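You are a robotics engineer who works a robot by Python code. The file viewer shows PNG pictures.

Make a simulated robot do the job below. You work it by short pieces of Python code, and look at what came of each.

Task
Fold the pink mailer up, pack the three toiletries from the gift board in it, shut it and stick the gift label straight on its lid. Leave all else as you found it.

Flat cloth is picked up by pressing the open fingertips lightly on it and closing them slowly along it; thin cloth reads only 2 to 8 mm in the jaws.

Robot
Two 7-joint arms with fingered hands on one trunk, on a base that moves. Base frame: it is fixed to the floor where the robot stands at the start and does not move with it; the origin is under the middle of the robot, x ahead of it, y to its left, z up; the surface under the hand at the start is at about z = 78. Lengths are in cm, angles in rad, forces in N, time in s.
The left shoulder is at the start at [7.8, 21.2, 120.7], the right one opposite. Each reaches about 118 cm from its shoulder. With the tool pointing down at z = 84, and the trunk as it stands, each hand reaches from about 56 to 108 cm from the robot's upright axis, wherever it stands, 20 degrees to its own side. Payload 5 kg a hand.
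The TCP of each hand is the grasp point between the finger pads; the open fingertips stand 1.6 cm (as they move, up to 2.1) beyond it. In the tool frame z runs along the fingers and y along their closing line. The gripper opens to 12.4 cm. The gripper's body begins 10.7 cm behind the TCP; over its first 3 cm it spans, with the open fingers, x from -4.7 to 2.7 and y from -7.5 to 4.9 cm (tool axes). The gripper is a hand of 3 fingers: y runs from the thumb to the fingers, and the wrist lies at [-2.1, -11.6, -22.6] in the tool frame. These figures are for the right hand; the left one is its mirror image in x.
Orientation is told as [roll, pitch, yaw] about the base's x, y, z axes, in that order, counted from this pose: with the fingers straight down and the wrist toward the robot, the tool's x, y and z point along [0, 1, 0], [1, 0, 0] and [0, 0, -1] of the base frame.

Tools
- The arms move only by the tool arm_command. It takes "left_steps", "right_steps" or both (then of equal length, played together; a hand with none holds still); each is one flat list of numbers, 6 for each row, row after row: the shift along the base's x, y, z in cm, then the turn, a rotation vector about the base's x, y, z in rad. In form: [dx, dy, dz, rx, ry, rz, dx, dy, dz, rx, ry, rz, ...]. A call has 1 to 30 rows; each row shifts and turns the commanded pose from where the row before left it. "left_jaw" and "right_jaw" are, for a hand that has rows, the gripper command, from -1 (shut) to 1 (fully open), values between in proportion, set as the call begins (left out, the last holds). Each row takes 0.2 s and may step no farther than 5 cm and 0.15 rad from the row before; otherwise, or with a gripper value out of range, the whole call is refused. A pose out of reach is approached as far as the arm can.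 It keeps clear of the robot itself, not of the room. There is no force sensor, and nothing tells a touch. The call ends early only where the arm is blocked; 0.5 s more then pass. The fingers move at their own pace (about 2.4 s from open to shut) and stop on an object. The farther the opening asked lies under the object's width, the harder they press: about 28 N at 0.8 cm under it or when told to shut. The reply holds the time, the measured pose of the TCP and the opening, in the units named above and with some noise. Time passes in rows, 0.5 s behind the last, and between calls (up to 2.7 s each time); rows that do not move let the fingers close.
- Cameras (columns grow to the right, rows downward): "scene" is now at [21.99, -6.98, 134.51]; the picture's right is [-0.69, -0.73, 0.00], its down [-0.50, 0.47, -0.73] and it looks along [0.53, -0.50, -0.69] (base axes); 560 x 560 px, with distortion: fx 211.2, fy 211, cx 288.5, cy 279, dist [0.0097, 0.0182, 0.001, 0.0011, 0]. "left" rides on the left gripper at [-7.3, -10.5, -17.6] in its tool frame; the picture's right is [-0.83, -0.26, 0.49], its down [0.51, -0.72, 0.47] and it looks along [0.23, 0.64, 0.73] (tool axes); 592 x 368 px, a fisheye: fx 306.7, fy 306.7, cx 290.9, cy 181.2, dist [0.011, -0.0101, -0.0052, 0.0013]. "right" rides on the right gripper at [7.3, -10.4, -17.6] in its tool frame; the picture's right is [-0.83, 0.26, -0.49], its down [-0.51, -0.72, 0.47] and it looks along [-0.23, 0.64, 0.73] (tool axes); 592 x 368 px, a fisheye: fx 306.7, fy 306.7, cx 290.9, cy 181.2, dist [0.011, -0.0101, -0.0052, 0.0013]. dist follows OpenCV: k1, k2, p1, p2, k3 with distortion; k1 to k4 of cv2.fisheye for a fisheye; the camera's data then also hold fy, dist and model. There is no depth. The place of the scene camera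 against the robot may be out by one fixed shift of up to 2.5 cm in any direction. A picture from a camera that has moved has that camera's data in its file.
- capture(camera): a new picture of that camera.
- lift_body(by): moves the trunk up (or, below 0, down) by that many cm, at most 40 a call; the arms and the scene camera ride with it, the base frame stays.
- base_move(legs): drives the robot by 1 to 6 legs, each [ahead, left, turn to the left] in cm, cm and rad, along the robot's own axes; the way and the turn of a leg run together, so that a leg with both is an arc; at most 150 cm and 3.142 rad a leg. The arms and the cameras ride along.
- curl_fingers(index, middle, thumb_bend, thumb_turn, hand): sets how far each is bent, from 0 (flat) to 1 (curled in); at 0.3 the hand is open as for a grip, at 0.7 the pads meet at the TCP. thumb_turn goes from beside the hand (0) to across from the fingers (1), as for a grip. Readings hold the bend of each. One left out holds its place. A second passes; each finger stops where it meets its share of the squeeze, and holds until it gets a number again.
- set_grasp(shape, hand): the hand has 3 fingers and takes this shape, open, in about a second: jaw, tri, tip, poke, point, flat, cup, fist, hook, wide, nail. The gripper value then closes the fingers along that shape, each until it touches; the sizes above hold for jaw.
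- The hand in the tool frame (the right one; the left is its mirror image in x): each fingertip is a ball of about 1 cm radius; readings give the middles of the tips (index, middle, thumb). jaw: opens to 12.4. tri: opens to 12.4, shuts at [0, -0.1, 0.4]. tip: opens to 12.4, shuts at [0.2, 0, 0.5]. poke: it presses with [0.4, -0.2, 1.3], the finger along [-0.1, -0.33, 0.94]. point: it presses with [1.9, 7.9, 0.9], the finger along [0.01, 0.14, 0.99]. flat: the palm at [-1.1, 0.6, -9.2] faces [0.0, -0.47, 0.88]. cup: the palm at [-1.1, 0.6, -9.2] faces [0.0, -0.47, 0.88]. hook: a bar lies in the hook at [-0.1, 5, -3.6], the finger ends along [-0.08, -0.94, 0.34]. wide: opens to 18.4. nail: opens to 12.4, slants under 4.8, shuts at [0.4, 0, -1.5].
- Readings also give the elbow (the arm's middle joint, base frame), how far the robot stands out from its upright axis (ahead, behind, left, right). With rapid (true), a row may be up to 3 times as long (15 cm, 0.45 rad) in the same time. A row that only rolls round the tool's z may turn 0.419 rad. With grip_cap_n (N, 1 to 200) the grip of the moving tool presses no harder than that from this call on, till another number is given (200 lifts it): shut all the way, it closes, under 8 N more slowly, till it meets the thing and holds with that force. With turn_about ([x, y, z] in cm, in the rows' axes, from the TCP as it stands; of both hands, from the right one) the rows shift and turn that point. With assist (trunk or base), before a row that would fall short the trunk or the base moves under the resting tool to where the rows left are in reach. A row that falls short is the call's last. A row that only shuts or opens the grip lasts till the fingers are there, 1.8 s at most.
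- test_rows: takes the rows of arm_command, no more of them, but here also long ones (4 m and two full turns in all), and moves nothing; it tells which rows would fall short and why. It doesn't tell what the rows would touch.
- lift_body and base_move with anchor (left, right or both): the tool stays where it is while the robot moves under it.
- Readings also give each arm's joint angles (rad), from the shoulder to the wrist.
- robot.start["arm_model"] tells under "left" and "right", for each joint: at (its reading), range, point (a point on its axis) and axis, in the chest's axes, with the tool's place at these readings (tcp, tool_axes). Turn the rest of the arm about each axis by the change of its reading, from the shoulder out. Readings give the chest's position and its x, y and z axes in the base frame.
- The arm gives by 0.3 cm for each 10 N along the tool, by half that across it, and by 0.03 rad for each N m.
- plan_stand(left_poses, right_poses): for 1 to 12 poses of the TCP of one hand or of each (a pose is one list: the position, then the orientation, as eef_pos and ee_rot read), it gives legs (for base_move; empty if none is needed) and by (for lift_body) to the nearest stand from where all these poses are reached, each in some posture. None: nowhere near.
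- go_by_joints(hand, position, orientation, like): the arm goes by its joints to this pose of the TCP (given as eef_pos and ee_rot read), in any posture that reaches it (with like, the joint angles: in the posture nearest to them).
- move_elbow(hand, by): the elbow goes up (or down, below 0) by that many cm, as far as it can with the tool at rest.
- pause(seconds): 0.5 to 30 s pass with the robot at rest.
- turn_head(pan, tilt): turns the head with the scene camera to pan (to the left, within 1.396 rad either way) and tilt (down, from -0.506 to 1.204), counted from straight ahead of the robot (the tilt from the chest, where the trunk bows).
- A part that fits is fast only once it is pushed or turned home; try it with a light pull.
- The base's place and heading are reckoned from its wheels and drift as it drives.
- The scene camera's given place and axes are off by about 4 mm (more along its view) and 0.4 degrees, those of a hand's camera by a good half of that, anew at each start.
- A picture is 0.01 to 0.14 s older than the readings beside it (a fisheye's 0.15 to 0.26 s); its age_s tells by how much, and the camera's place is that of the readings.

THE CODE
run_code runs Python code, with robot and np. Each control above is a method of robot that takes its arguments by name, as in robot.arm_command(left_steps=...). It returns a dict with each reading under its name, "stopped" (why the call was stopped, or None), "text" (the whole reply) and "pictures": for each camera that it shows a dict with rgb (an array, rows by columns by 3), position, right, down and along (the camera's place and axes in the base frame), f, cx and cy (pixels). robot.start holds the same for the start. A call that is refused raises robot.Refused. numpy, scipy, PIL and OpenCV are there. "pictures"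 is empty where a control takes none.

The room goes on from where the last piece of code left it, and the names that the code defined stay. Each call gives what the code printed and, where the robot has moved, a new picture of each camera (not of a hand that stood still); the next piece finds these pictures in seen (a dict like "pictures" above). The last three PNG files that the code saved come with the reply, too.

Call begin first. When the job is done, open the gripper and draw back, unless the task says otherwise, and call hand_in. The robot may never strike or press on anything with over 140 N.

Request:
begin()

```text
The code runs in /workdir/runs/start0.
t: 0.0
left_eef_pos: [83.66, -1.63, 99.56]
left_ee_rot: [0.001, -0.001, 0.0]
left_gripper_width: 12.37
left_shape: jaw
left_bend: [0.3, 0.3, 0.3, 0.97]
left_fingertips: [[-0.77, 7.13, 0.37], [1.49, 7.06, 0.47], [-0.04, -7.16, 0.2]]
left_joint angles: [1.478, 0.173, -0.658, 1.655, 0.335, -1.798, 0.682]
left_elbow: [48.33, 27.21, 95.82]
right_eef_pos: [43.94, -53.59, 102.67]
right_ee_rot: [0.0, -0.002, -0.002]
right_gripper_width: 12.34
right_shape: jaw
right_bend: [0.3, 0.3, 0.3, 0.97]
right_fingertips: [[0.89, 7.15, 0.41], [-1.58, 7.18, 0.47], [0.04, -7.11, 0.16]]
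right_joint angles: [0.67, 2.552, -0.852, 2.34, 0.543, 0.063, 1.609]
right_elbow: [4.25, -49.83, 158.95]
trunk travel left (down, up): [-40.2, 16.1]
robot x, y, heading: [-0.16, 0.1, 0.001]
stands out: [93.3, 27.0, 35.7, 62.8]
chest position: [6.03, 0.07, 121.7]
chest axes: [[0.87, 0.0, -0.493], [0.0, 1.0, 0.0], [0.493, 0.0, 0.87]]
head pan, tilt: [-0.757, 0.759]
at 0 s; pictures: scene, right, left
```

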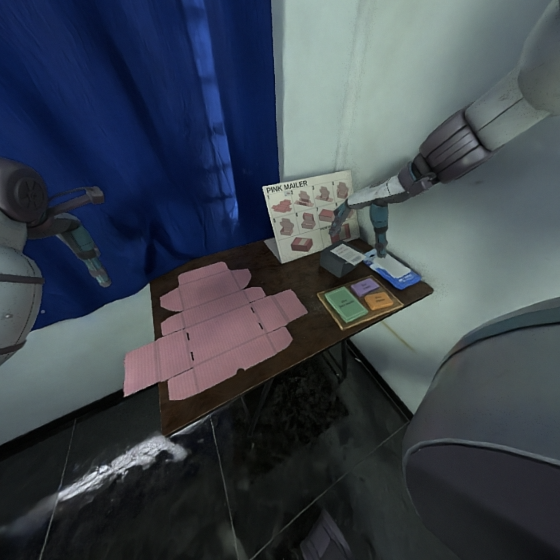

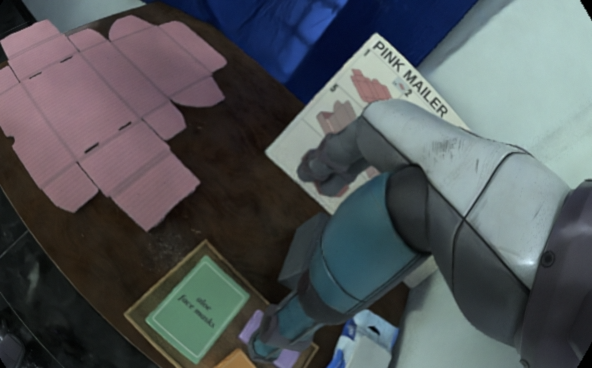

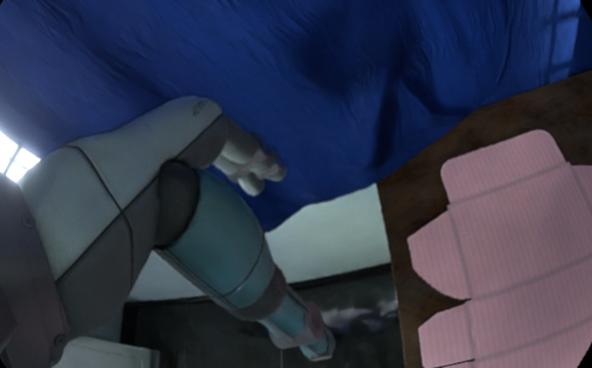

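```python
import numpy as np, cv2
from PIL import Image
print(robot.start.keys())
P=robot.start['pictures']
for k,v in P.items():
    print(k,{a:(b if a!='rgb' else b.shape) for a,b in v.items()})
def save(img,name,box=None,s=3,gamma=1.0):
    a=img
    if box is not None:
        x0,y0,x1,y1=box; a=a[y0:y1,x0:x1]
    a=cv2.resize(a,None,fx=s,fy=s,interpolation=cv2.INTER_CUBIC)
    if gamma!=1.0:
        a=(255*(a/255.)**gamma).astype(np.uint8)
    Image.fromarray(a).save(name)
save(P['scene']['rgb'],'a.png',(100,150,460,450),3,0.8)
save(P['scene']['rgb'],'b.png',(250,160,380,280),8,0.8)
print(robot.start['arm_model'])
```

```text
dict_keys(['stopped', 'text', 't', 'left_eef_pos', 'left_ee_rot', 'left_gripper_width', 'left_shape', 'left_bend', 'left_fingertips', 'left_joint angles', 'left_elbow', 'right_eef_pos', 'right_ee_rot', 'right_gripper_width', 'right_shape', 'right_bend', 'right_fingertips', 'right_joint angles', 'right_elbow', 'trunk travel left (down, up)', 'robot x, y, heading', 'stands out', 'chest position', 'chest axes', 'head pan, tilt', 'pictures', 'arm_model'])
scene {'position': array([ 21.99,  -6.98, 134.51]), 'right': array([-0.6867, -0.7269,  0.    ]), 'down': array([-0.5002,  0.4725, -0.7257]), 'along': array([ 0.5275, -0.4983, -0.688 ]), 'f': 211.2, 'cx': 288.5, 'cy': 279.0, 'fy': 211.0, 'dist': array([0.0097, 0.0182, 0.001 , 0.0011, 0.    ]), 'model': 'radial', 'age_s': 0.049, 'rgb': (560, 560, 3)}
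right {'position': array([ 33.56, -46.31, 120.2 ]), 'right': array([ 0.2613, -0.8302,  0.4923]), 'down': array([-0.7214, -0.5069, -0.4719]), 'along': array([ 0.6414, -0.2318, -0.7314]), 'f': 306.7, 'cx': 290.9, 'cy': 181.2, 'fy': 306.7, 'dist': array([ 0.011 , -0.0101, -0.0052,  0.0013]), 'model': 'fisheye', 'age_s': 0.229, 'rgb': (368, 592, 3)}
left {'position': array([ 73.26,  -8.92, 117.2 ]), 'right': array([-0.2622, -0.8305, -0.4916]), 'down': array([-0.7212,  0.507 , -0.472 ]), 'along': array([ 0.6412,  0.2308, -0.7318]), 'f': 306.7, 'cx': 290.9, 'cy': 181.2, 'fy': 306.7, 'dist': array([ 0.011 , -0.0101, -0.0052,  0.0013]), 'model': 'fisheye', 'age_s': 0.246, 'rgb': (368, 592, 3)}
{'left': {'at': [1.47847, 0.17331, -0.65816, 1.65475, 0.3351, -1.79734, 0.68277], 'range': [[-1.15192, 2.96706], [-0.40143, 2.56563], [-2.56563, 2.56563], [0.03491, 2.51327], [-2.86234, 2.86234], [-2.00713, 2.00713], [-3.00197, 3.00197]], 'point': [[2.0, 12.79, 0.0], [2.0, 21.17, 0.0], [16.08, 23.65, -1.3], [49.56, 27.26, -1.55], [54.47, 19.0, 9.42], [57.32, 0.54, 32.93], [62.37, 0.54, 30.74]], 'axis': [[0.0, -1.0, 0.0], [0.0923, 0.0, 0.9957], [-0.9808, -0.1724, 0.0909], [0.0794, -0.7793, -0.6217], [-0.0951, 0.6149, -0.7829], [-0.2513, -0.7758, -0.5788], [-0.9173, 0.0, 0.3983]], 'slides': [False, False, False, False, False, False, False], 'tcp': [78.51, -1.59, 19.01], 'tool_axes': [[0.0, 1.0, 0.0001], [0.8701, -0.0001, 0.4929], [0.4929, 0.0, -0.8701]]}, 'right': {'at': [0.67021, 2.55202, -0.8512, 2.33996, 0.54315, 0.06231, 1.60919], 'range': [[-1.15192, 2.96706], [-0.40143, 2.56563], [-2.56563, 2.56563], [0.03491, 2.51327], [-2.86234, 2.86234], [-2.00713, 2.00713], [-3.00197, 3.00197]], 'point': [[2.0, -12.8, 0.0], [2.0, -21.17, 0.0], [-5.41, -29.15, 9.35], [-19.91, -50.02, 31.45], [-6.35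, -53.9, 27.77], [21.18, -55.77, 15.93], [26.23, -55.77, 13.74]], 'axis': [[0.0, -1.0, 0.0], [-0.7837, 0.0, -0.6212], [-0.5163, -0.556, 0.6513], [0.3617, 0.5478, 0.7544], [0.9169, -0.0624, -0.3943], [0.3969, 0.0379, 0.9171], [0.9177, -0.0002, -0.3972]], 'slides': [False, False, False, False, False, False, False], 'tcp': [42.39, -53.64, 2.04], 'tool_axes': [[0.0004, 1.0, 0.0004], [0.8695, -0.0006, 0.4939], [0.4939, 0.0001, -0.8695]]}}
at 0 s; pictures: a.png, b.png
```

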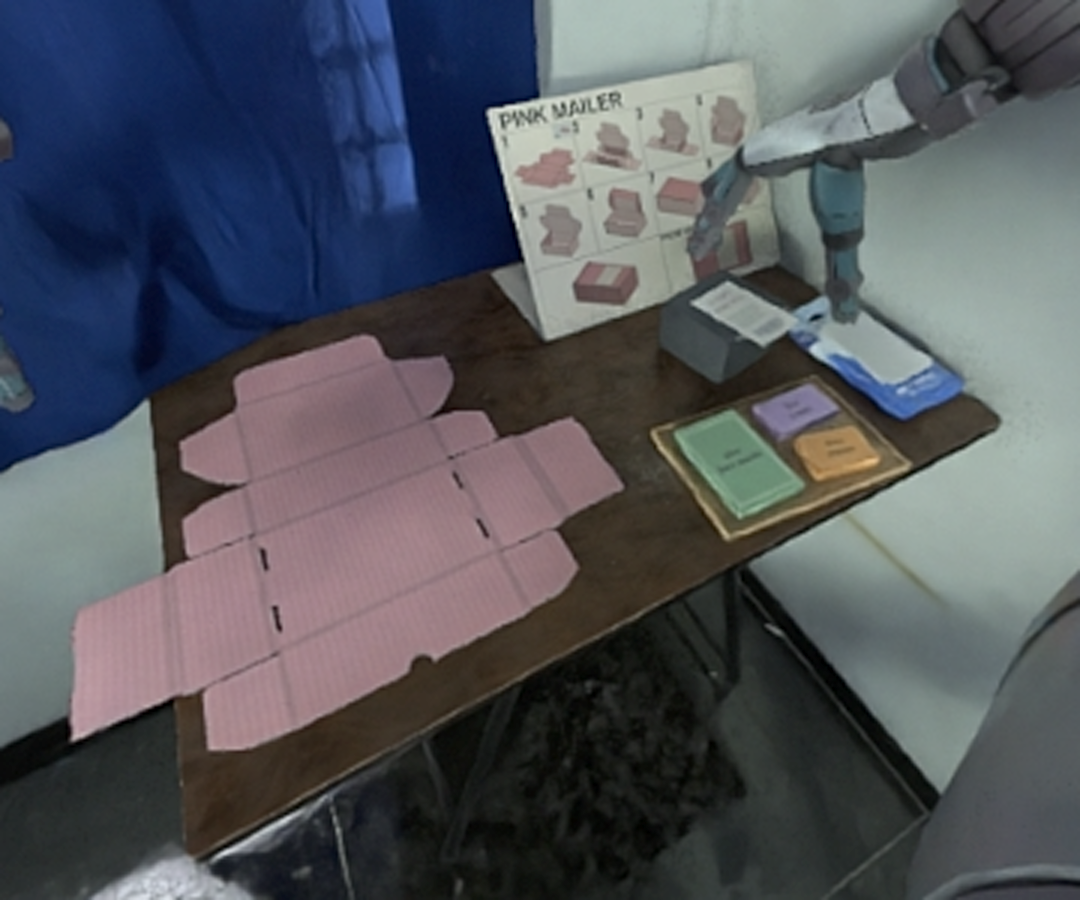

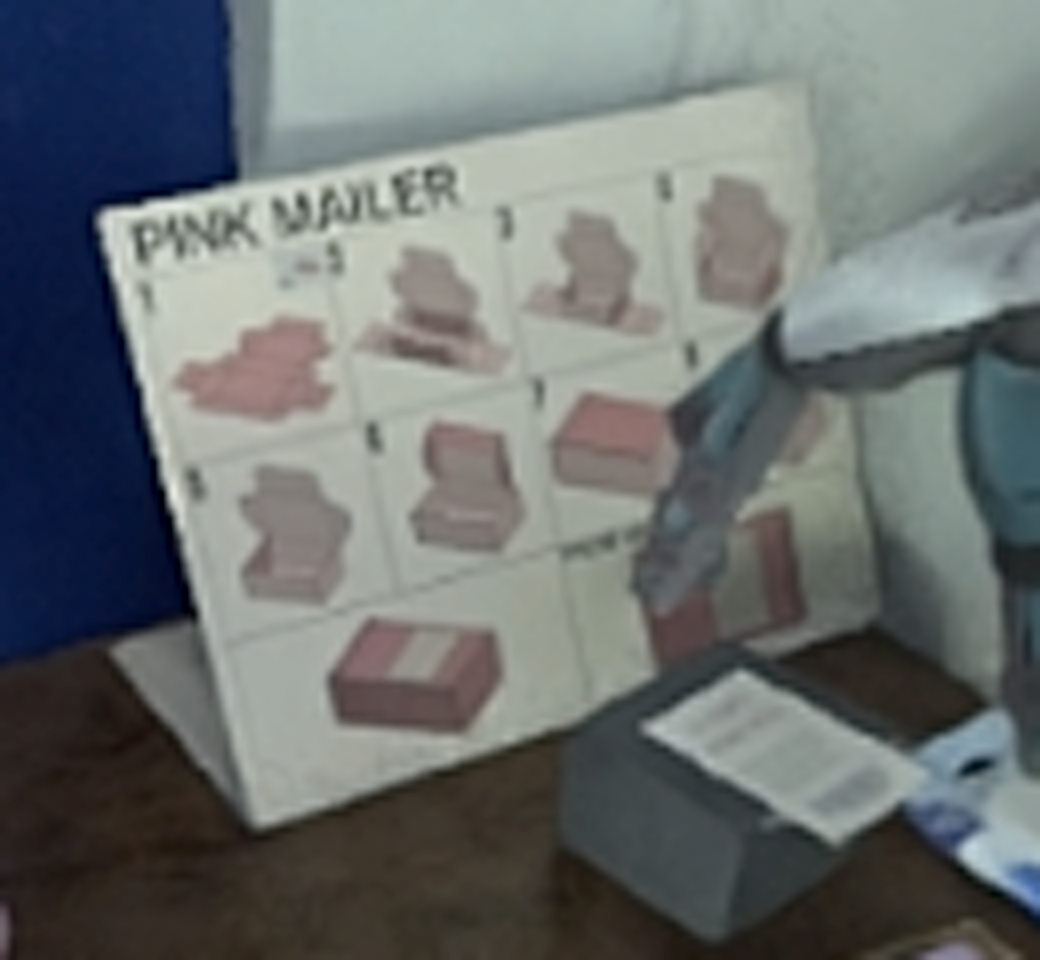

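```python
from scipy.spatial.transform import Rotation as Rot
from PIL import ImageDraw
def proj(c,Pw):
    Pw=np.asarray(Pw,float); d=Pw-c['position']
    x=d@c['right']; y=d@c['down']; z=d@c['along']
    k=c['dist']
    if c['model']=='fisheye':
        r=np.hypot(x,y); th=np.arctan2(r,z)
        thd=th*(1+k[0]*th**2+k[1]*th**4+k[2]*th**6+k[3]*th**8)
        s=thd/np.maximum(r,1e-9)
        u=c['f']*x*s+c['cx']; v=c['fy']*y*s+c['cy']
        bad=th>1.4
    else:
        zz=np.maximum(z,1e-6)
        a=x/zz;b=y/zz;r2=a*a+b*b
        rad=1+k[0]*r2+k[1]*r2**2+k[4]*r2**3
        ad=a*rad+2*k[2]*a*b+k[3]*(r2+2*a*a); bd=b*rad+k[2]*(r2+2*b*b)+2*k[3]*a*b
        u=c['f']*ad+c['cx']; v=c['fy']*bd+c['cy']
        bad=z<=0
    u=np.where(bad,-1e4,u); v=np.where(bad,-1e4,v)
    return np.stack([u,v],-1)
def ray(c,u,v):
    K=np.array([[c['f'],0,c['cx']],[0,c['fy'],c['cy']],[0,0,1.]])
    p=np.array([[[u,v]]],float)
    if c['model']=='fisheye':
        a=(u-c['cx'])/c['f'];b=(v-c['cy'])/c['fy'];thd=np.hypot(a,b);k=c['dist'];th=thd
        for i in range(20):
            th=thd/(1+k[0]*th**2+k[1]*th**4+k[2]*th**6+k[3]*th**8)
        s=np.sin(th)/max(thd,1e-9); dv=np.array([a*s,b*s,np.cos(th)])
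    else:
        q=cv2.undistortPointsIter(p,K,c['dist'],None,None,(3,50,1e-9))[0,0]; dv=np.array([q[0],q[1],1.])
    d=dv[0]*c['right']+dv[1]*c['down']+dv[2]*c['along']
    return d/np.linalg.norm(d)
def hit(c,u,v,z=78.):
    d=ray(c,u,v); t=(z-c['position'][2])/d[2]; return c['position']+t*d
def tri(obs):
    A=np.zeros((3,3));b=np.zeros(3)
    for c,u,v in obs:
        d=ray(c,u,v);M=np.eye(3)-np.outer(d,d);A+=M;b+=M@c['position']
    p=np.linalg.solve(A,b)
    return p,[np.round(proj(c,p)-[u,v],1) for c,u,v in obs]
def ortho(c,name,xr,yr,z=78.,s=10,gamma=0.8,grid=5):
    xs=np.arange(xr[1],xr[0],-1/s); ys=np.arange(yr[1],yr[0],-1/s)
    X,Y=np.meshgrid(xs,ys,indexing='ij')
    uv=proj(c,np.stack([X,Y,np.full_like(X,z)],-1)).astype(np.float32)
    a=cv2.remap(c['rgb'],uv[...,0],uv[...,1],cv2.INTER_CUBIC)
    a=(255*(a/255.)**gamma).astype(np.uint8)
    im=Image.fromarray(a);d=ImageDraw.Draw(im,'RGBA')
    if grid:
        for x in np.arange(np.ceil(xr[0]/grid)*grid,xr[1],grid):
            r=(xr[1]-x)*s; d.line([(0,r),(a.shape[1],r)],fill=(255,255,0,60)); d.text((2,r),'%g'%x,fill=(255,255,0,255))
        for y in np.arange(np.ceil(yr[0]/grid)*grid,yr[1],grid):
            q=(yr[1]-y)*s; d.line([(q,0),(q,a.shape[0])],fill=(255,255,0,60)); d.text((q+2,2),'%g'%y,fill=(255,255,0,255))
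    if name: im.save(name)
    return a
ortho(P['scene'],'a.png',(15,125),(-100,20),s=9)
ortho(P['right'],'b.png',(15,125),(-100,20),s=9)
ortho(P['left'],'c.png',(15,125),(-100,20),s=9)
```

```text
at 0 s; pictures: a.png, b.png, c.png
```

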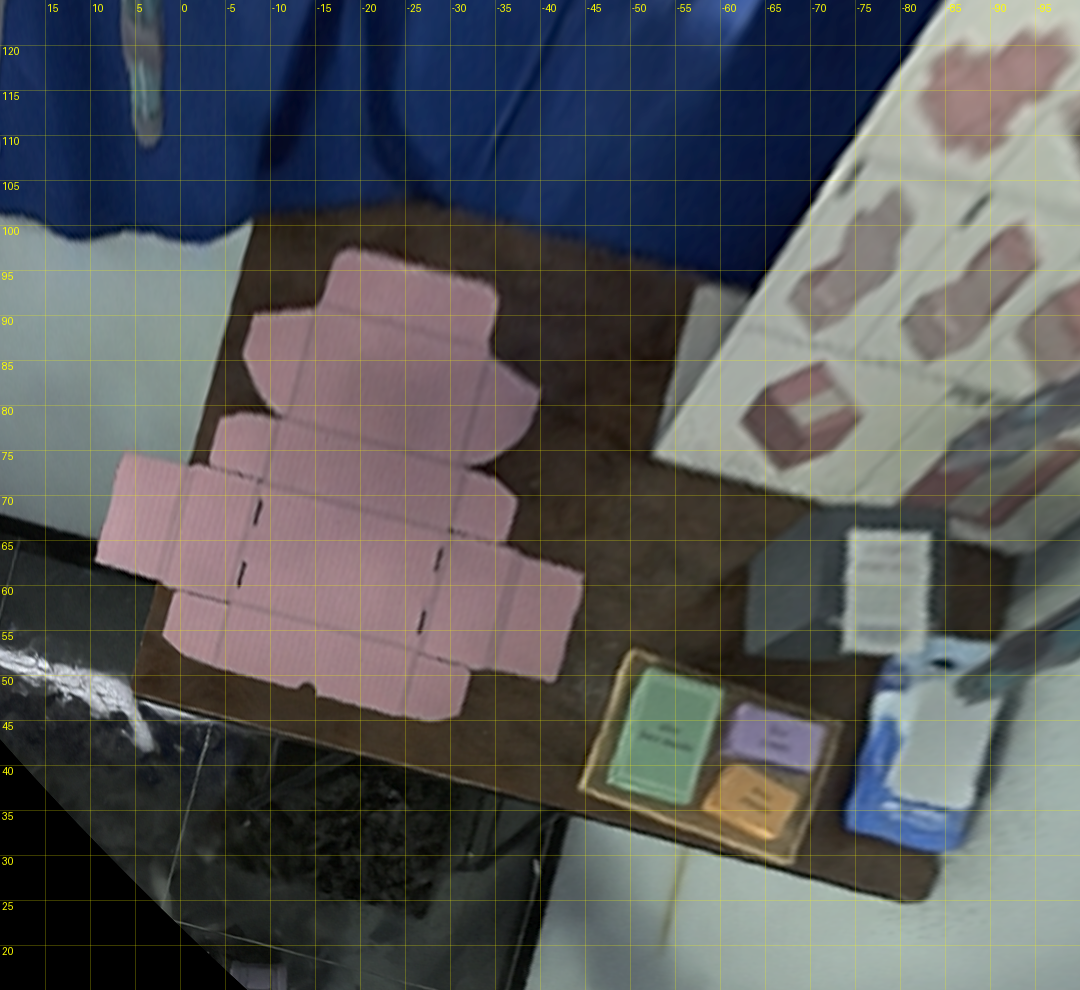

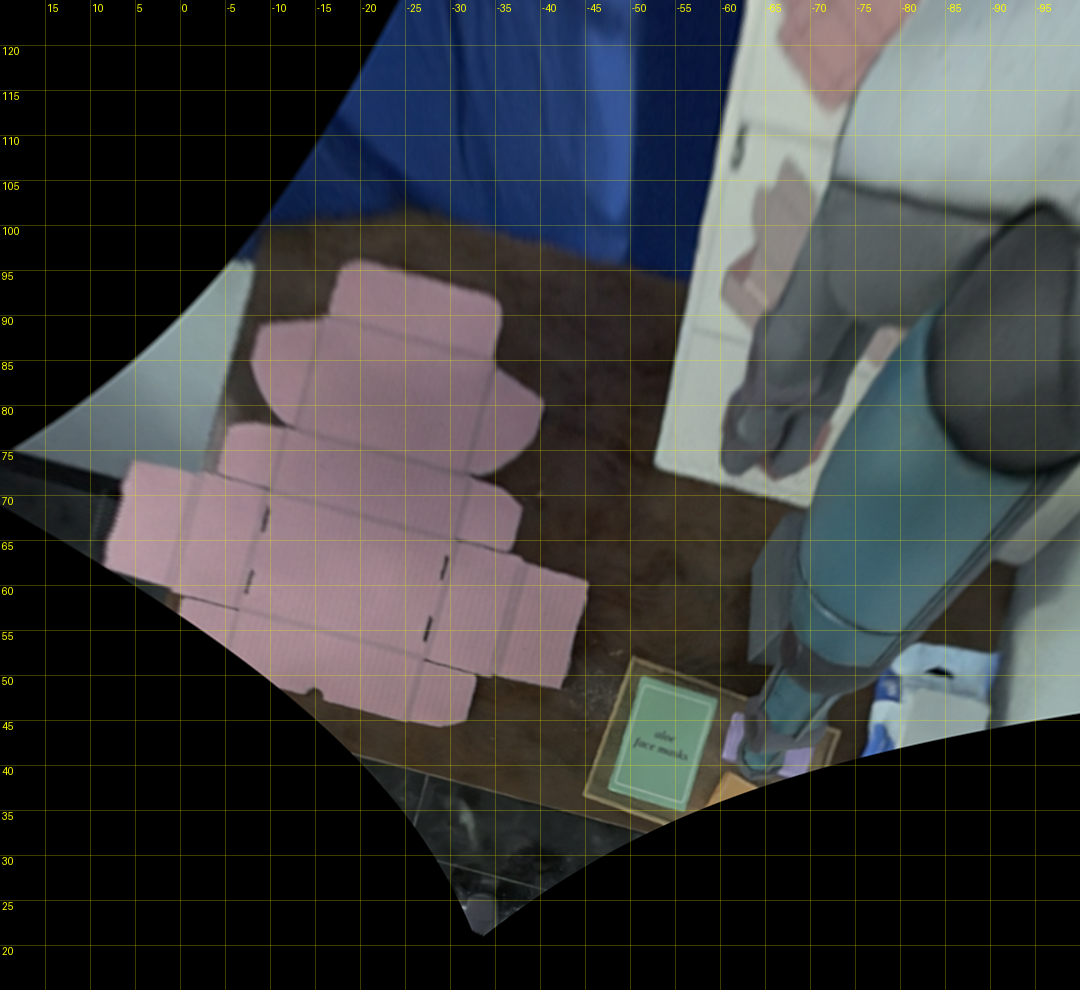

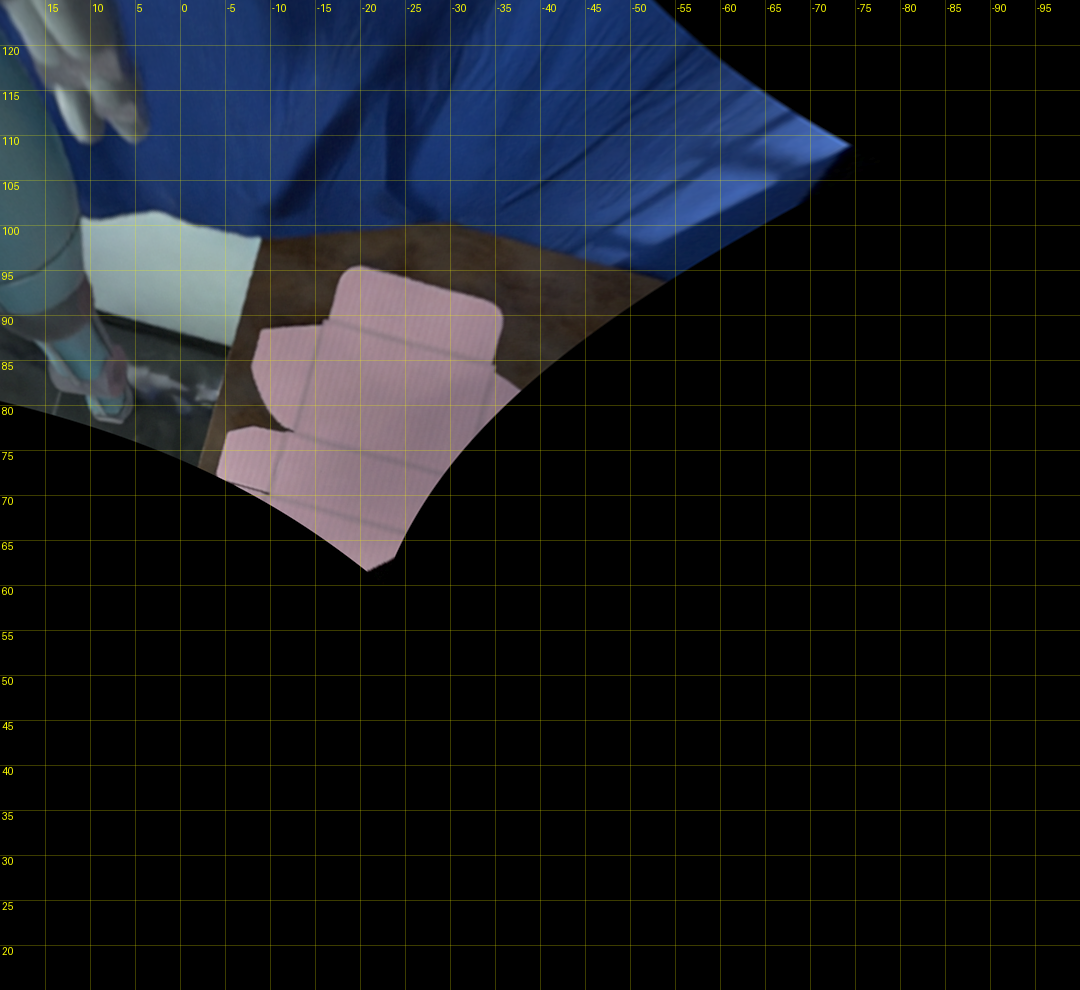

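```python
R0=np.array([[0,1,0],[1,0,0],[0,0,-1.]]).T
def Rm(rpy): return Rot.from_euler('xyz',rpy).as_matrix()@R0
def rpy(R): return Rot.from_matrix(R@R0.T).as_euler('xyz')
S={'last':robot.start}
CMD={}
def sync(r=None,hands=('left','right')):
    r=r or S['last']
    for h in hands: CMD[h]=[np.array(r[h+'_eef_pos'],float),Rm(r[h+'_ee_rot'])]
sync()
def upd(r):
    S['last']=r
    if r.get('stopped'): print('STOPPED:',r['stopped'])
    return r
def st(r=None):
    r=r or S['last']
    for h in ('left','right'):
        print(h,r[h+'_eef_pos'],r[h+'_ee_rot'],'w',r[h+'_gripper_width'],'err',np.round(np.array(r[h+'_eef_pos'])-CMD[h][0],2),'q',r[h+'_joint angles'],'el',r[h+'_elbow'])
def mkrows(p0,Ra,wps,step=3.,rstep=0.12):
    rows=[]
    for p1,Rb in wps:
        p1=p0 if p1 is None else np.array(p1,float); Rb=Ra if Rb is None else Rb
        rv=Rot.from_matrix(Rb@Ra.T).as_rotvec()
        n=max(1,int(np.ceil(np.linalg.norm(p1-p0)/step-1e-6)),int(np.ceil(np.linalg.norm(rv)/rstep-1e-6)))
        rows+= [np.r_[(p1-p0)/n,rv/n]]*n
        p0,Ra=p1,Rb
    return rows
def test(h,wps):
    rows=mkrows(*CMD[h],wps,step=50,rstep=1.0)
    r=robot.test_rows(**{h+'_steps':[float(x) for x in np.ravel(rows)]})
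    print(r['text'])
test('right',[([50,-56,104],Rm([0,-0.7,-0.5]))])
print([m for m in dir(robot) if not m.startswith('_')])
```

```text
right hand would fall short: row 1 (row 1: joint 4 at its end (1 is at the shoulder); short by 2.0 cm and 0.279 rad; the last pose is in reach with the trunk moved by 5.0 cm; with assist the robot looks for a place from which the rows are in reach)
right fingertips at the last pose, as now bent (base frame): [[55.4, -58.0, 108.2], [54.4, -60.2, 108.2], [45.3, -53.5, 99.2]]
['Refused', 'start']
at 0 s; pictures: scene
```

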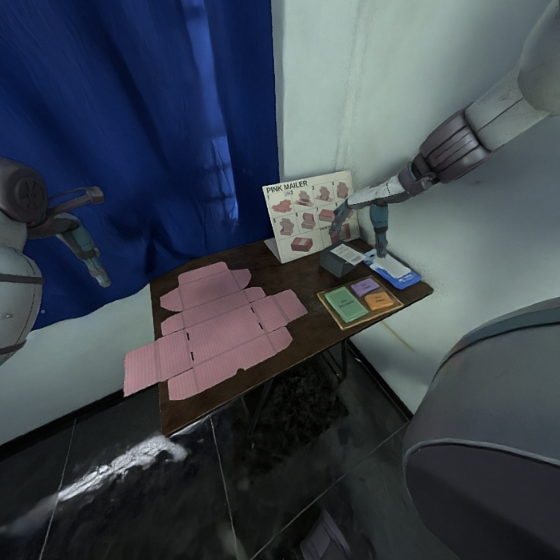

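```python
ims=[]
LOOK={}
for pan,tilt in [(-1.39,0.3),(0.0,0.3),(1.39,0.3),(-0.3,0.8)]:
    r=upd(robot.turn_head(pan=pan,tilt=tilt))
    c=r['pictures'].get('scene') or robot.capture(camera='scene')['pictures']['scene']
    LOOK[(pan,tilt)]=c
    ims.append(c['rgb']); print(c['position'],c['along'])
save(np.vstack([np.hstack(ims[:2]),np.hstack(ims[2:])]),'a.png',s=1.2,gamma=0.7)
print(r['text'])
```

```text
[ 16.75 -11.65 139.64] [ 0.1732 -0.9393 -0.2962]
[2.6440e+01 1.0000e-02 1.3964e+02] [ 0.9552  0.0014 -0.2959]
[ 16.76  11.64 139.64] [ 0.1738  0.9393 -0.2957]
[ 24.05  -2.92 134.09] [ 0.665  -0.2055 -0.718 ]
t: 7.4
left_eef_pos: [83.66, -1.63, 99.56]
left_ee_rot: [0.001, -0.001, 0.0]
left_gripper_width: 12.37
left_shape: jaw
left_bend: [0.3, 0.3, 0.3, 0.97]
left_fingertips: [[-0.77, 7.13, 0.37], [1.49, 7.06, 0.47], [-0.04, -7.16, 0.2]]
left_joint angles: [1.478, 0.173, -0.658, 1.655, 0.335, -1.798, 0.682]
left_elbow: [48.33, 27.21, 95.82]
right_eef_pos: [43.94, -53.59, 102.67]
right_ee_rot: [0.0, -0.002, -0.002]
right_gripper_width: 12.38
right_shape: jaw
right_bend: [0.3, 0.3, 0.3, 0.97]
right_fingertips: [[0.89, 7.15, 0.41], [-1.58, 7.18, 0.47], [0.04, -7.11, 0.16]]
right_joint angles: [0.67, 2.552, -0.852, 2.34, 0.543, 0.063, 1.609]
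right_elbow: [4.25, -49.83, 158.95]
trunk travel left (down, up): [-40.2, 16.1]
robot x, y, heading: [-0.16, 0.1, 0.001]
stands out: [93.3, 27.0, 35.7, 62.8]
chest position: [6.03, 0.07, 121.7]
chest axes: [[0.87, 0.0, -0.493], [0.0, 1.0, 0.0], [0.493, 0.0, 0.87]]
head pan, tilt: [-0.3, 0.801]
at 7 s; pictures: scene, a.png
```

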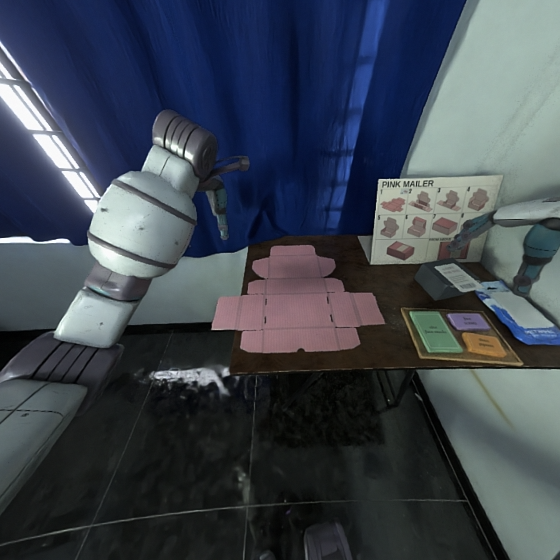

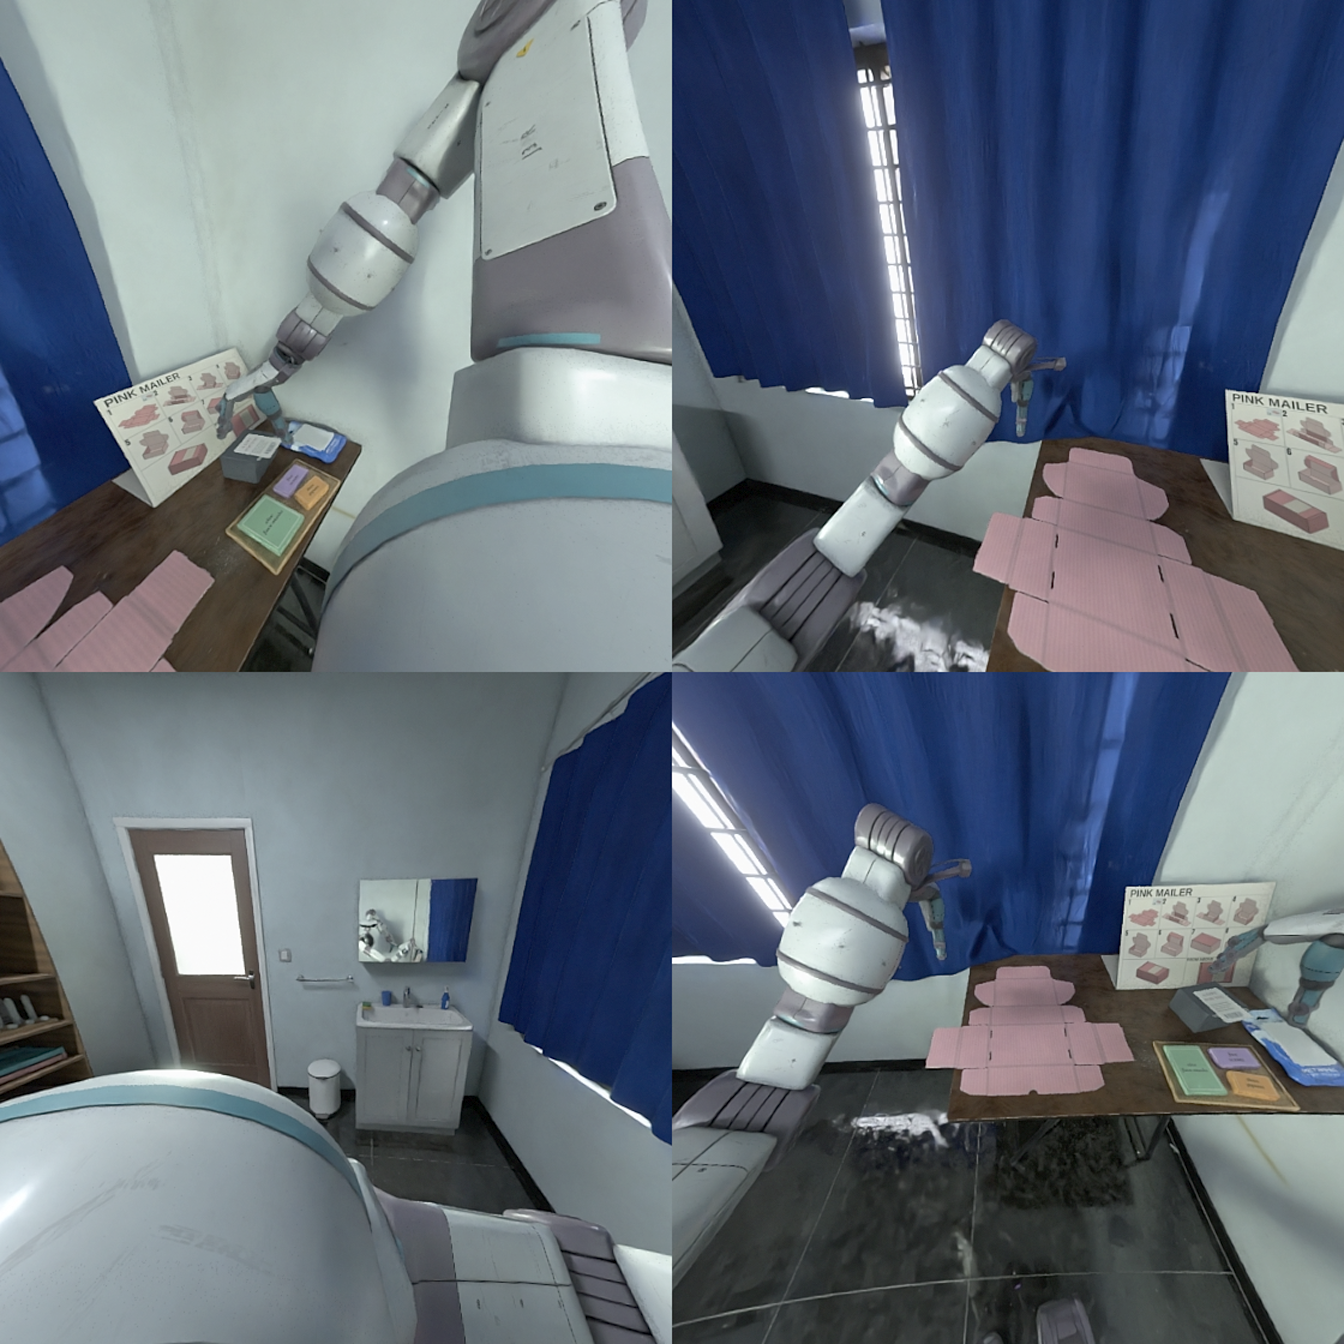

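```python
lib='''
import numpy as np, cv2
PSI=-0.255
TB=Rot.from_euler('z',PSI).as_matrix()   # table frame -> base
def toT(v): return TB.T@np.asarray(v,float)
def toB(v): return TB@np.asarray(v,float)
def camT(c):
    d=dict(c)
    for k in ('position','right','down','along'): d[k]=toT(c[k])
    return d
def pose(h,r=None):
    r=r or S['last']; return toT(r[h+'_eef_pos']), TB.T@Rm(r[h+'_ee_rot'])
def sync(r=None,hands=('left','right')):
    for h in hands: CMD[h]=list(pose(h,r))
def tips(h,r=None):
    r=r or S['last']; p,R=pose(h,r); return p+np.array(r[h+'_fingertips'])@R.T
def st(r=None,hands=('left','right')):
    r=r or S['last']
    for h in hands:
        p,R=pose(h,r)
        print(h,'p',np.round(p,2),'rpy',np.round(rpy(R),3),'w',r[h+'_gripper_width'],'err',np.round(p-CMD[h][0],2),np.round(Rot.from_matrix(R@CMD[h][1].T).as_rotvec(),3),'\\n   q',r[h+'_joint angles'],'el',np.round(toT(r[h+'_elbow'])),'bend',r[h+'_bend'],'\\n   tips',np.round(tips(h,r),2).tolist())
def flat(rows): return [float(x) for rw in rows for x in np.r_[toB(rw[:3]),toB(rw[3:])]]
def test(h,wps):
    rows=mkrows(*CMD[h],wps,step=50,rstep=1.0)
    r=robot.test_rows(**{h+'_steps':flat(rows)})
    print(r['text'])
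def play(rl=None,rr=None,jl=None,jr=None,**kw):
    rl=list(rl) if rl is not None else None; rr=list(rr) if rr is not None else None
    n=max(len(rl or []),len(rr or []))
    if rl is not None: rl+= [np.zeros(6)]*(n-len(rl))
    if rr is not None: rr+= [np.zeros(6)]*(n-len(rr))
    for i in range(0,n,30):
        a={}
        if rl is not None:
            a['left_steps']=flat(rl[i:i+30])
            if jl is not None: a['left_jaw']=float(jl)
        if rr is not None:
            a['right_steps']=flat(rr[i:i+30])
            if jr is not None: a['right_jaw']=float(jr)
        r=upd(robot.arm_command(**a,**kw))
        for h,rows in (('left',rl),('right',rr)):
            if rows is None: continue
            for rw in rows[i:i+30]:
                CMD[h][0]=CMD[h][0]+rw[:3]; CMD[h][1]=Rot.from_rotvec(rw[3:]).as_matrix()@CMD[h][1]
        txt=r['text']
        if r.get('stopped') or 'short' in txt:
            print('!!',[l for l in txt.split('\\n') if 'short' in l or 'stop' in l or 'block' in l]); sync(hands=[h for h,x in (('left',rl),('right',rr)) if x is not None]); S['ok']=False; return r
    S['ok']=True
    return r
def mv(h,wps,jaw=None,step=3.,rstep=0.12,wait=0,**kw):
    rows=mkrows(*CMD[h],wps,step,rstep)+[np.zeros(6)]*wait
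    return play(rl=rows,jl=jaw,**kw) if h=='left' else play(rr=rows,jr=jaw,**kw)
def cap(name):
    r=robot.capture(camera=name); return camT(r['pictures'][name])
'''
exec(lib)
r=upd(robot.base_move(legs=[[0,0,-0.255]]))
print(r['text']); sync(); st()
r=upd(robot.turn_head(pan=0,tilt=0.85))
c=cap('scene')
ortho(c,'a.png',(35,115),(-85,35),s=10)
```

```text
t: 8.8
left_eef_pos: [80.65, -22.65, 99.54]
left_ee_rot: [0.001, 0.001, -0.255]
left_gripper_width: 12.37
left_shape: jaw
left_bend: [0.3, 0.3, 0.3, 0.97]
left_fingertips: [[-0.77, 7.13, 0.37], [1.49, 7.06, 0.47], [-0.04, -7.16, 0.2]]
left_joint angles: [1.478, 0.173, -0.658, 1.655, 0.335, -1.798, 0.682]
left_elbow: [53.74, 14.04, 96.1]
right_eef_pos: [28.87, -63.02, 102.57]
right_ee_rot: [-0.001, -0.002, -0.256]
right_gripper_width: 12.38
right_shape: jaw
right_bend: [0.3, 0.3, 0.3, 0.97]
right_fingertips: [[0.89, 7.15, 0.41], [-1.58, 7.18, 0.47], [0.04, -7.11, 0.16]]
right_joint angles: [0.67, 2.552, -0.852, 2.34, 0.543, 0.063, 1.609]
right_elbow: [-8.31, -49.26, 158.44]
trunk travel left (down, up): [-40.2, 16.1]
robot x, y, heading: [-0.15, 0.15, -0.257]
stands out: [93.4, 27.0, 35.7, 62.7]
chest position: [6.06, -1.45, 121.65]
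chest axes: [[0.8411, -0.2212, -0.4935], [0.254, 0.9672, -0.0006], [0.4775, -0.1248, 0.8697]]
head pan, tilt: [-0.3, 0.801]
left p [83.76 -1.57 99.54] rpy [ 0.001  0.001 -0.   ] w 12.37 err [0. 0. 0.] [0. 0. 0.] 
   q [1.478, 0.173, -0.658, 1.655, 0.335, -1.798, 0.682] el [48. 27. 96.] bend [0.3, 0.3, 0.3, 0.97] 
   tips [[90.89, -2.34, 99.16], [90.81, -0.08, 99.06], [76.6, -1.61, 99.35]]
right p [ 43.83 -53.7  102.57] rpy [-0.001 -0.002 -0.001] w 12.38 err [0. 0. 0.] [0. 0. 0.] 
   q [0.67, 2.552, -0.852, 2.34, 0.543, 0.063, 1.609] el [  4. -50. 158.] bend [0.3, 0.3, 0.3, 0.97] 
   tips [[50.98, -52.82, 102.17], [51.01, -55.29, 102.12], [36.72, -53.65, 102.4]]
at 10 s; pictures: scene, right, left, a.png
```

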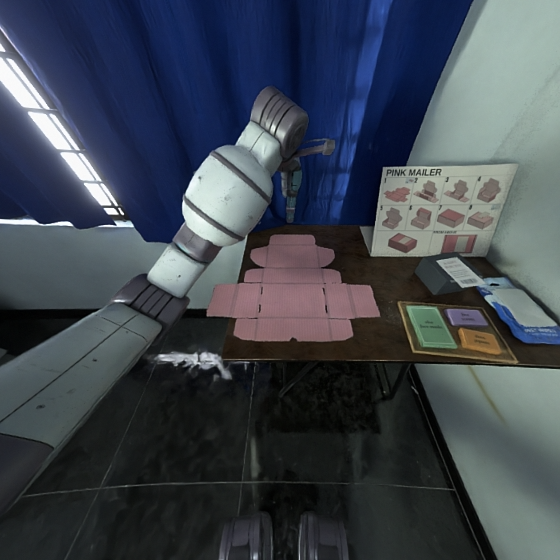

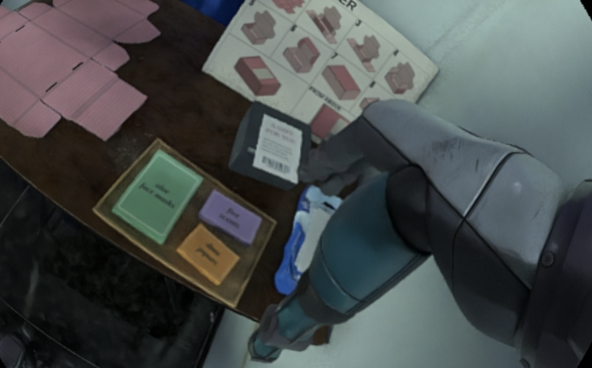

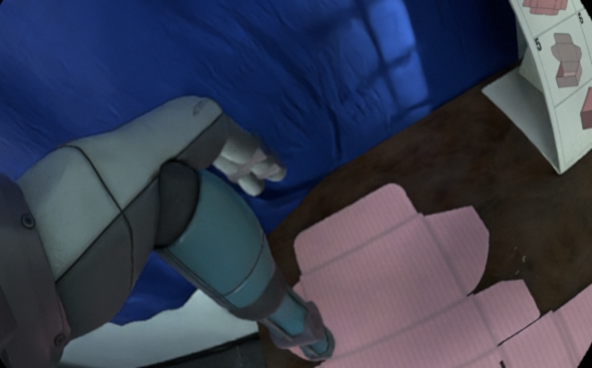

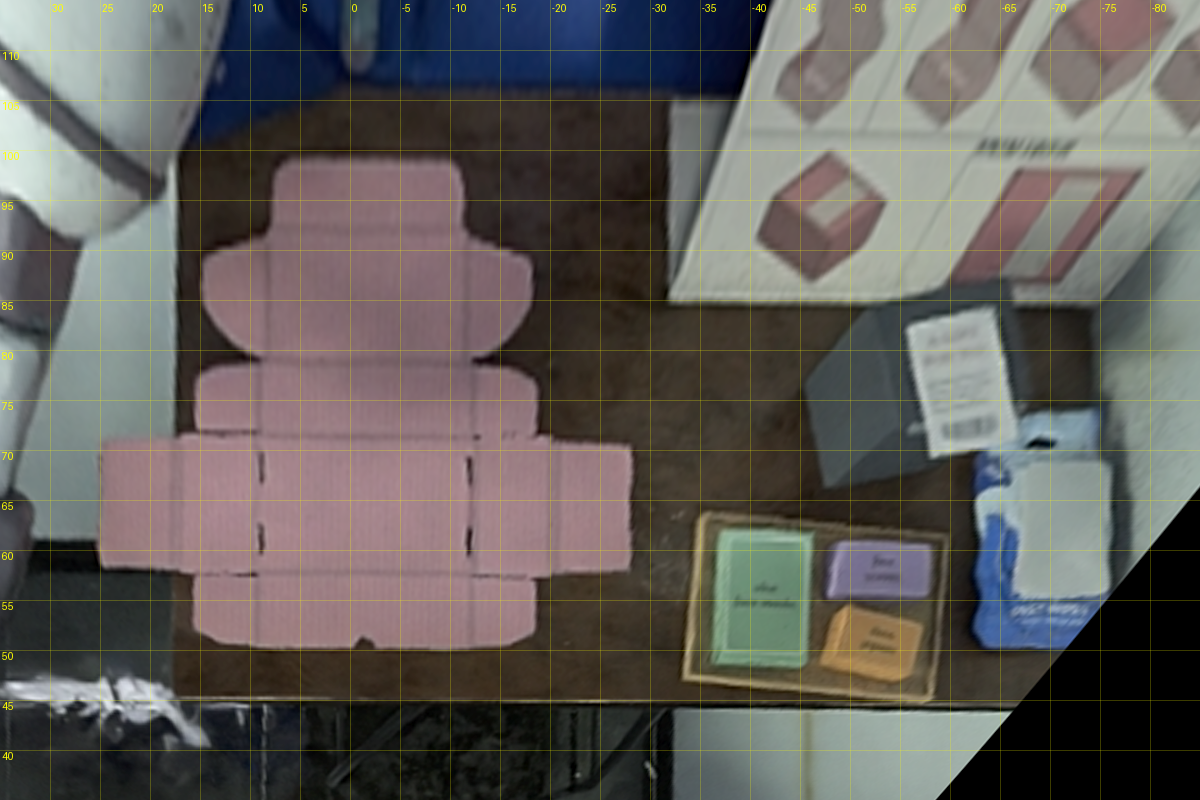

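```python
lib2='''
AM=robot.start['arm_model']
def chest(r=None):
    r=r or S['last']; return toT(r['chest position']), TB.T@np.array(r['chest axes']).T
def fk(h,q,ch=None,full=False):
    m=AM[h]; cp,cR=ch or chest()
    Rr=cR.copy(); t=cp.copy(); pts=[];axs=[]
    for i in range(7):
        a=np.array(m['axis'][i]);a=a/np.linalg.norm(a);p=np.array(m['point'][i])
        pts.append(Rr@p+t);axs.append(Rr@a)
        Ri=Rot.from_rotvec(a*(q[i]-m['at'][i])).as_matrix()
        t=Rr@(p-Ri@p)+t; Rr=Rr@Ri
    p=Rr@np.array(m['tcp'])+t; R=Rr@np.array(m['tool_axes']).T
    return (p,R,np.array(pts),np.array(axs)) if full else (p,R)
def ik(h,p,R,q0=None,ch=None,it=80,margin=0.05,center=0.0):
    m=AM[h]; rg=np.array(m['range']); q=np.array(q0 if q0 is not None else S['last'][h+'_joint angles'],float)
    mid=rg.mean(1); hw=(rg[:,1]-rg[:,0])/2
    for k in range(it):
        pp,RR,pts,axs=fk(h,q,ch,True)
        e=np.r_[p-pp,30*Rot.from_matrix(R@RR.T).as_rotvec()]
        if np.linalg.norm(e)<0.03 and (center==0 or k>30): break
        J=np.vstack([np.cross(axs,pp-pts).T,30*axs.T])
        free=np.ones(7,bool)
        for _ in range(3):
            Jf=J*free
            Ji=Jf.T@np.linalg.inv(Jf@Jf.T+4*np.eye(6))
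            dq=Ji@e
            if center: dq=dq+(np.eye(7)-Ji@Jf)@(-center*free*((q-mid)/hw)**5)
            lim=((q+dq<rg[:,0]+margin)&(dq<0))|((q+dq>rg[:,1]-margin)&(dq>0))
            if not (lim&free).any(): break
            free&=~lim
        mx=np.abs(dq).max()
        if mx>0.3: dq*=0.3/mx
        q=np.clip(q+dq,rg[:,0]+margin,rg[:,1]-margin)
    pp,RR,pts,axs=fk(h,q,ch,True)
    return q,np.linalg.norm(p-pp),np.linalg.norm(Rot.from_matrix(R@RR.T).as_rotvec()),pts
'''
exec(lib2)
for h in ('left','right'):
    p,R,pts,axs=fk(h,S['last'][h+'_joint angles'],full=True); print(np.round(p,2),np.round(rpy(R),3)); print(np.round(pts,1)); print(np.round((pts-p)@R,1))
test('right',[([66,-46,106],Rm([0,-0.6,-0.25]))])
```

```text
[83.73 -1.87 99.5 ] [ 0.001  0.001 -0.003]
[[  7.8  12.7 120.7]
 [  7.9  21.1 120.7]
 [ 19.5  23.5 112.6]
 [ 48.5  27.1  95.9]
 [ 58.1  18.8 103. ]
 [ 72.2   0.3 122.1]
 [ 75.5   0.3 117.7]]
[[ 14.4 -75.9 -21.1]
 [ 22.7 -76.  -21.1]
 [ 25.2 -64.3 -13.1]
 [ 28.8 -35.3   3.7]
 [ 20.6 -25.6  -3.5]
 [  2.1 -11.6 -22.6]
 [  2.1  -8.3 -18.2]]
[ 43.8  -53.82 102.54] [ 0.001 -0.    -0.003]
[[  7.8 -12.9 120.7]
 [  7.8 -21.3 120.7]
 [  5.9 -29.2 132.5]
 [  4.1 -50.1 158.9]
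 [ 14.1 -54.  149. ]
 [ 32.2 -55.9 125.1]
 [ 35.5 -55.9 120.7]]
[[ 40.8 -36.1 -18.2]
 [ 32.5 -36.1 -18.2]
 [ 24.5 -38.  -30. ]
 [  3.6 -39.6 -56.3]
 [ -0.2 -29.7 -46.4]
 [ -2.1 -11.6 -22.6]
 [ -2.1  -8.3 -18.2]]
every row is in reach
right fingertips at the last pose, as now bent (base frame): [[58.1, -63.3, 109.7], [57.0, -65.6, 109.7], [47.2, -58.3, 101.8]]
at 10 s; pictures: scene
```

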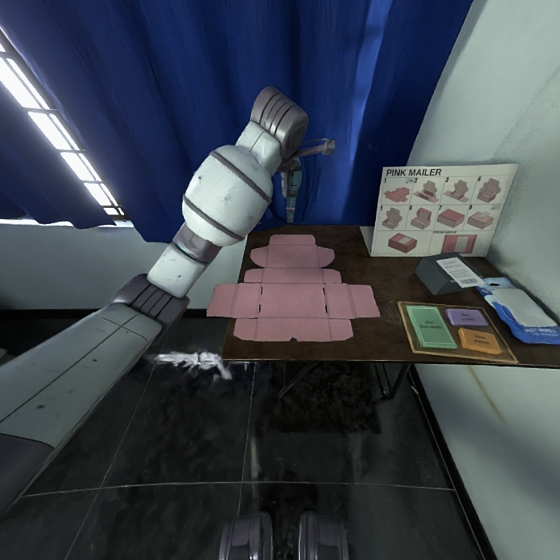

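```python
upd(robot.set_grasp(shape='fist',hand='right'))
mv('right',[([66,-46,106],Rm([0,-0.6,-0.25])),([76,-52,101],Rm([0,-0.6,-0.35]))],wait=2)
st()
c=cap('right'); CARD1=c
save(c['rgb'],'a.png',s=2.5)
```

```text
STOPPED: stopped in row 12 (right hand): the arm was blocked; the commanded pose is now the measured one
!! ['stopped in row 12 (right hand): the arm was blocked; the commanded pose is now the measured one']
left p [83.78 -1.9  99.47] rpy [ 0.     0.001 -0.003] w 12.37 err [ 0.02 -0.32 -0.07] [-0.001  0.    -0.003] 
   q [1.477, 0.173, -0.66, 1.655, 0.333, -1.796, 0.684] el [48. 27. 96.] bend [0.3, 0.3, 0.3, 0.97] 
   tips [[90.91, -2.69, 99.09], [90.84, -0.43, 98.99], [76.62, -1.92, 99.28]]
right p [ 70.04 -48.71 103.95] rpy [ 0.006 -0.593 -0.3  ] w 0.03 err [0. 0. 0.] [0. 0. 0.] 
   q [0.696, 1.541, -0.283, 2.236, 0.272, -0.979, 1.424] el [ 12. -69. 119.] bend [1.0, 1.0, 0.85, 0.83] 
   tips [[66.02, -46.66, 109.37], [65.24, -48.77, 109.19], [71.14, -46.19, 107.0]]
at 14 s; pictures: scene, right, a.png
```

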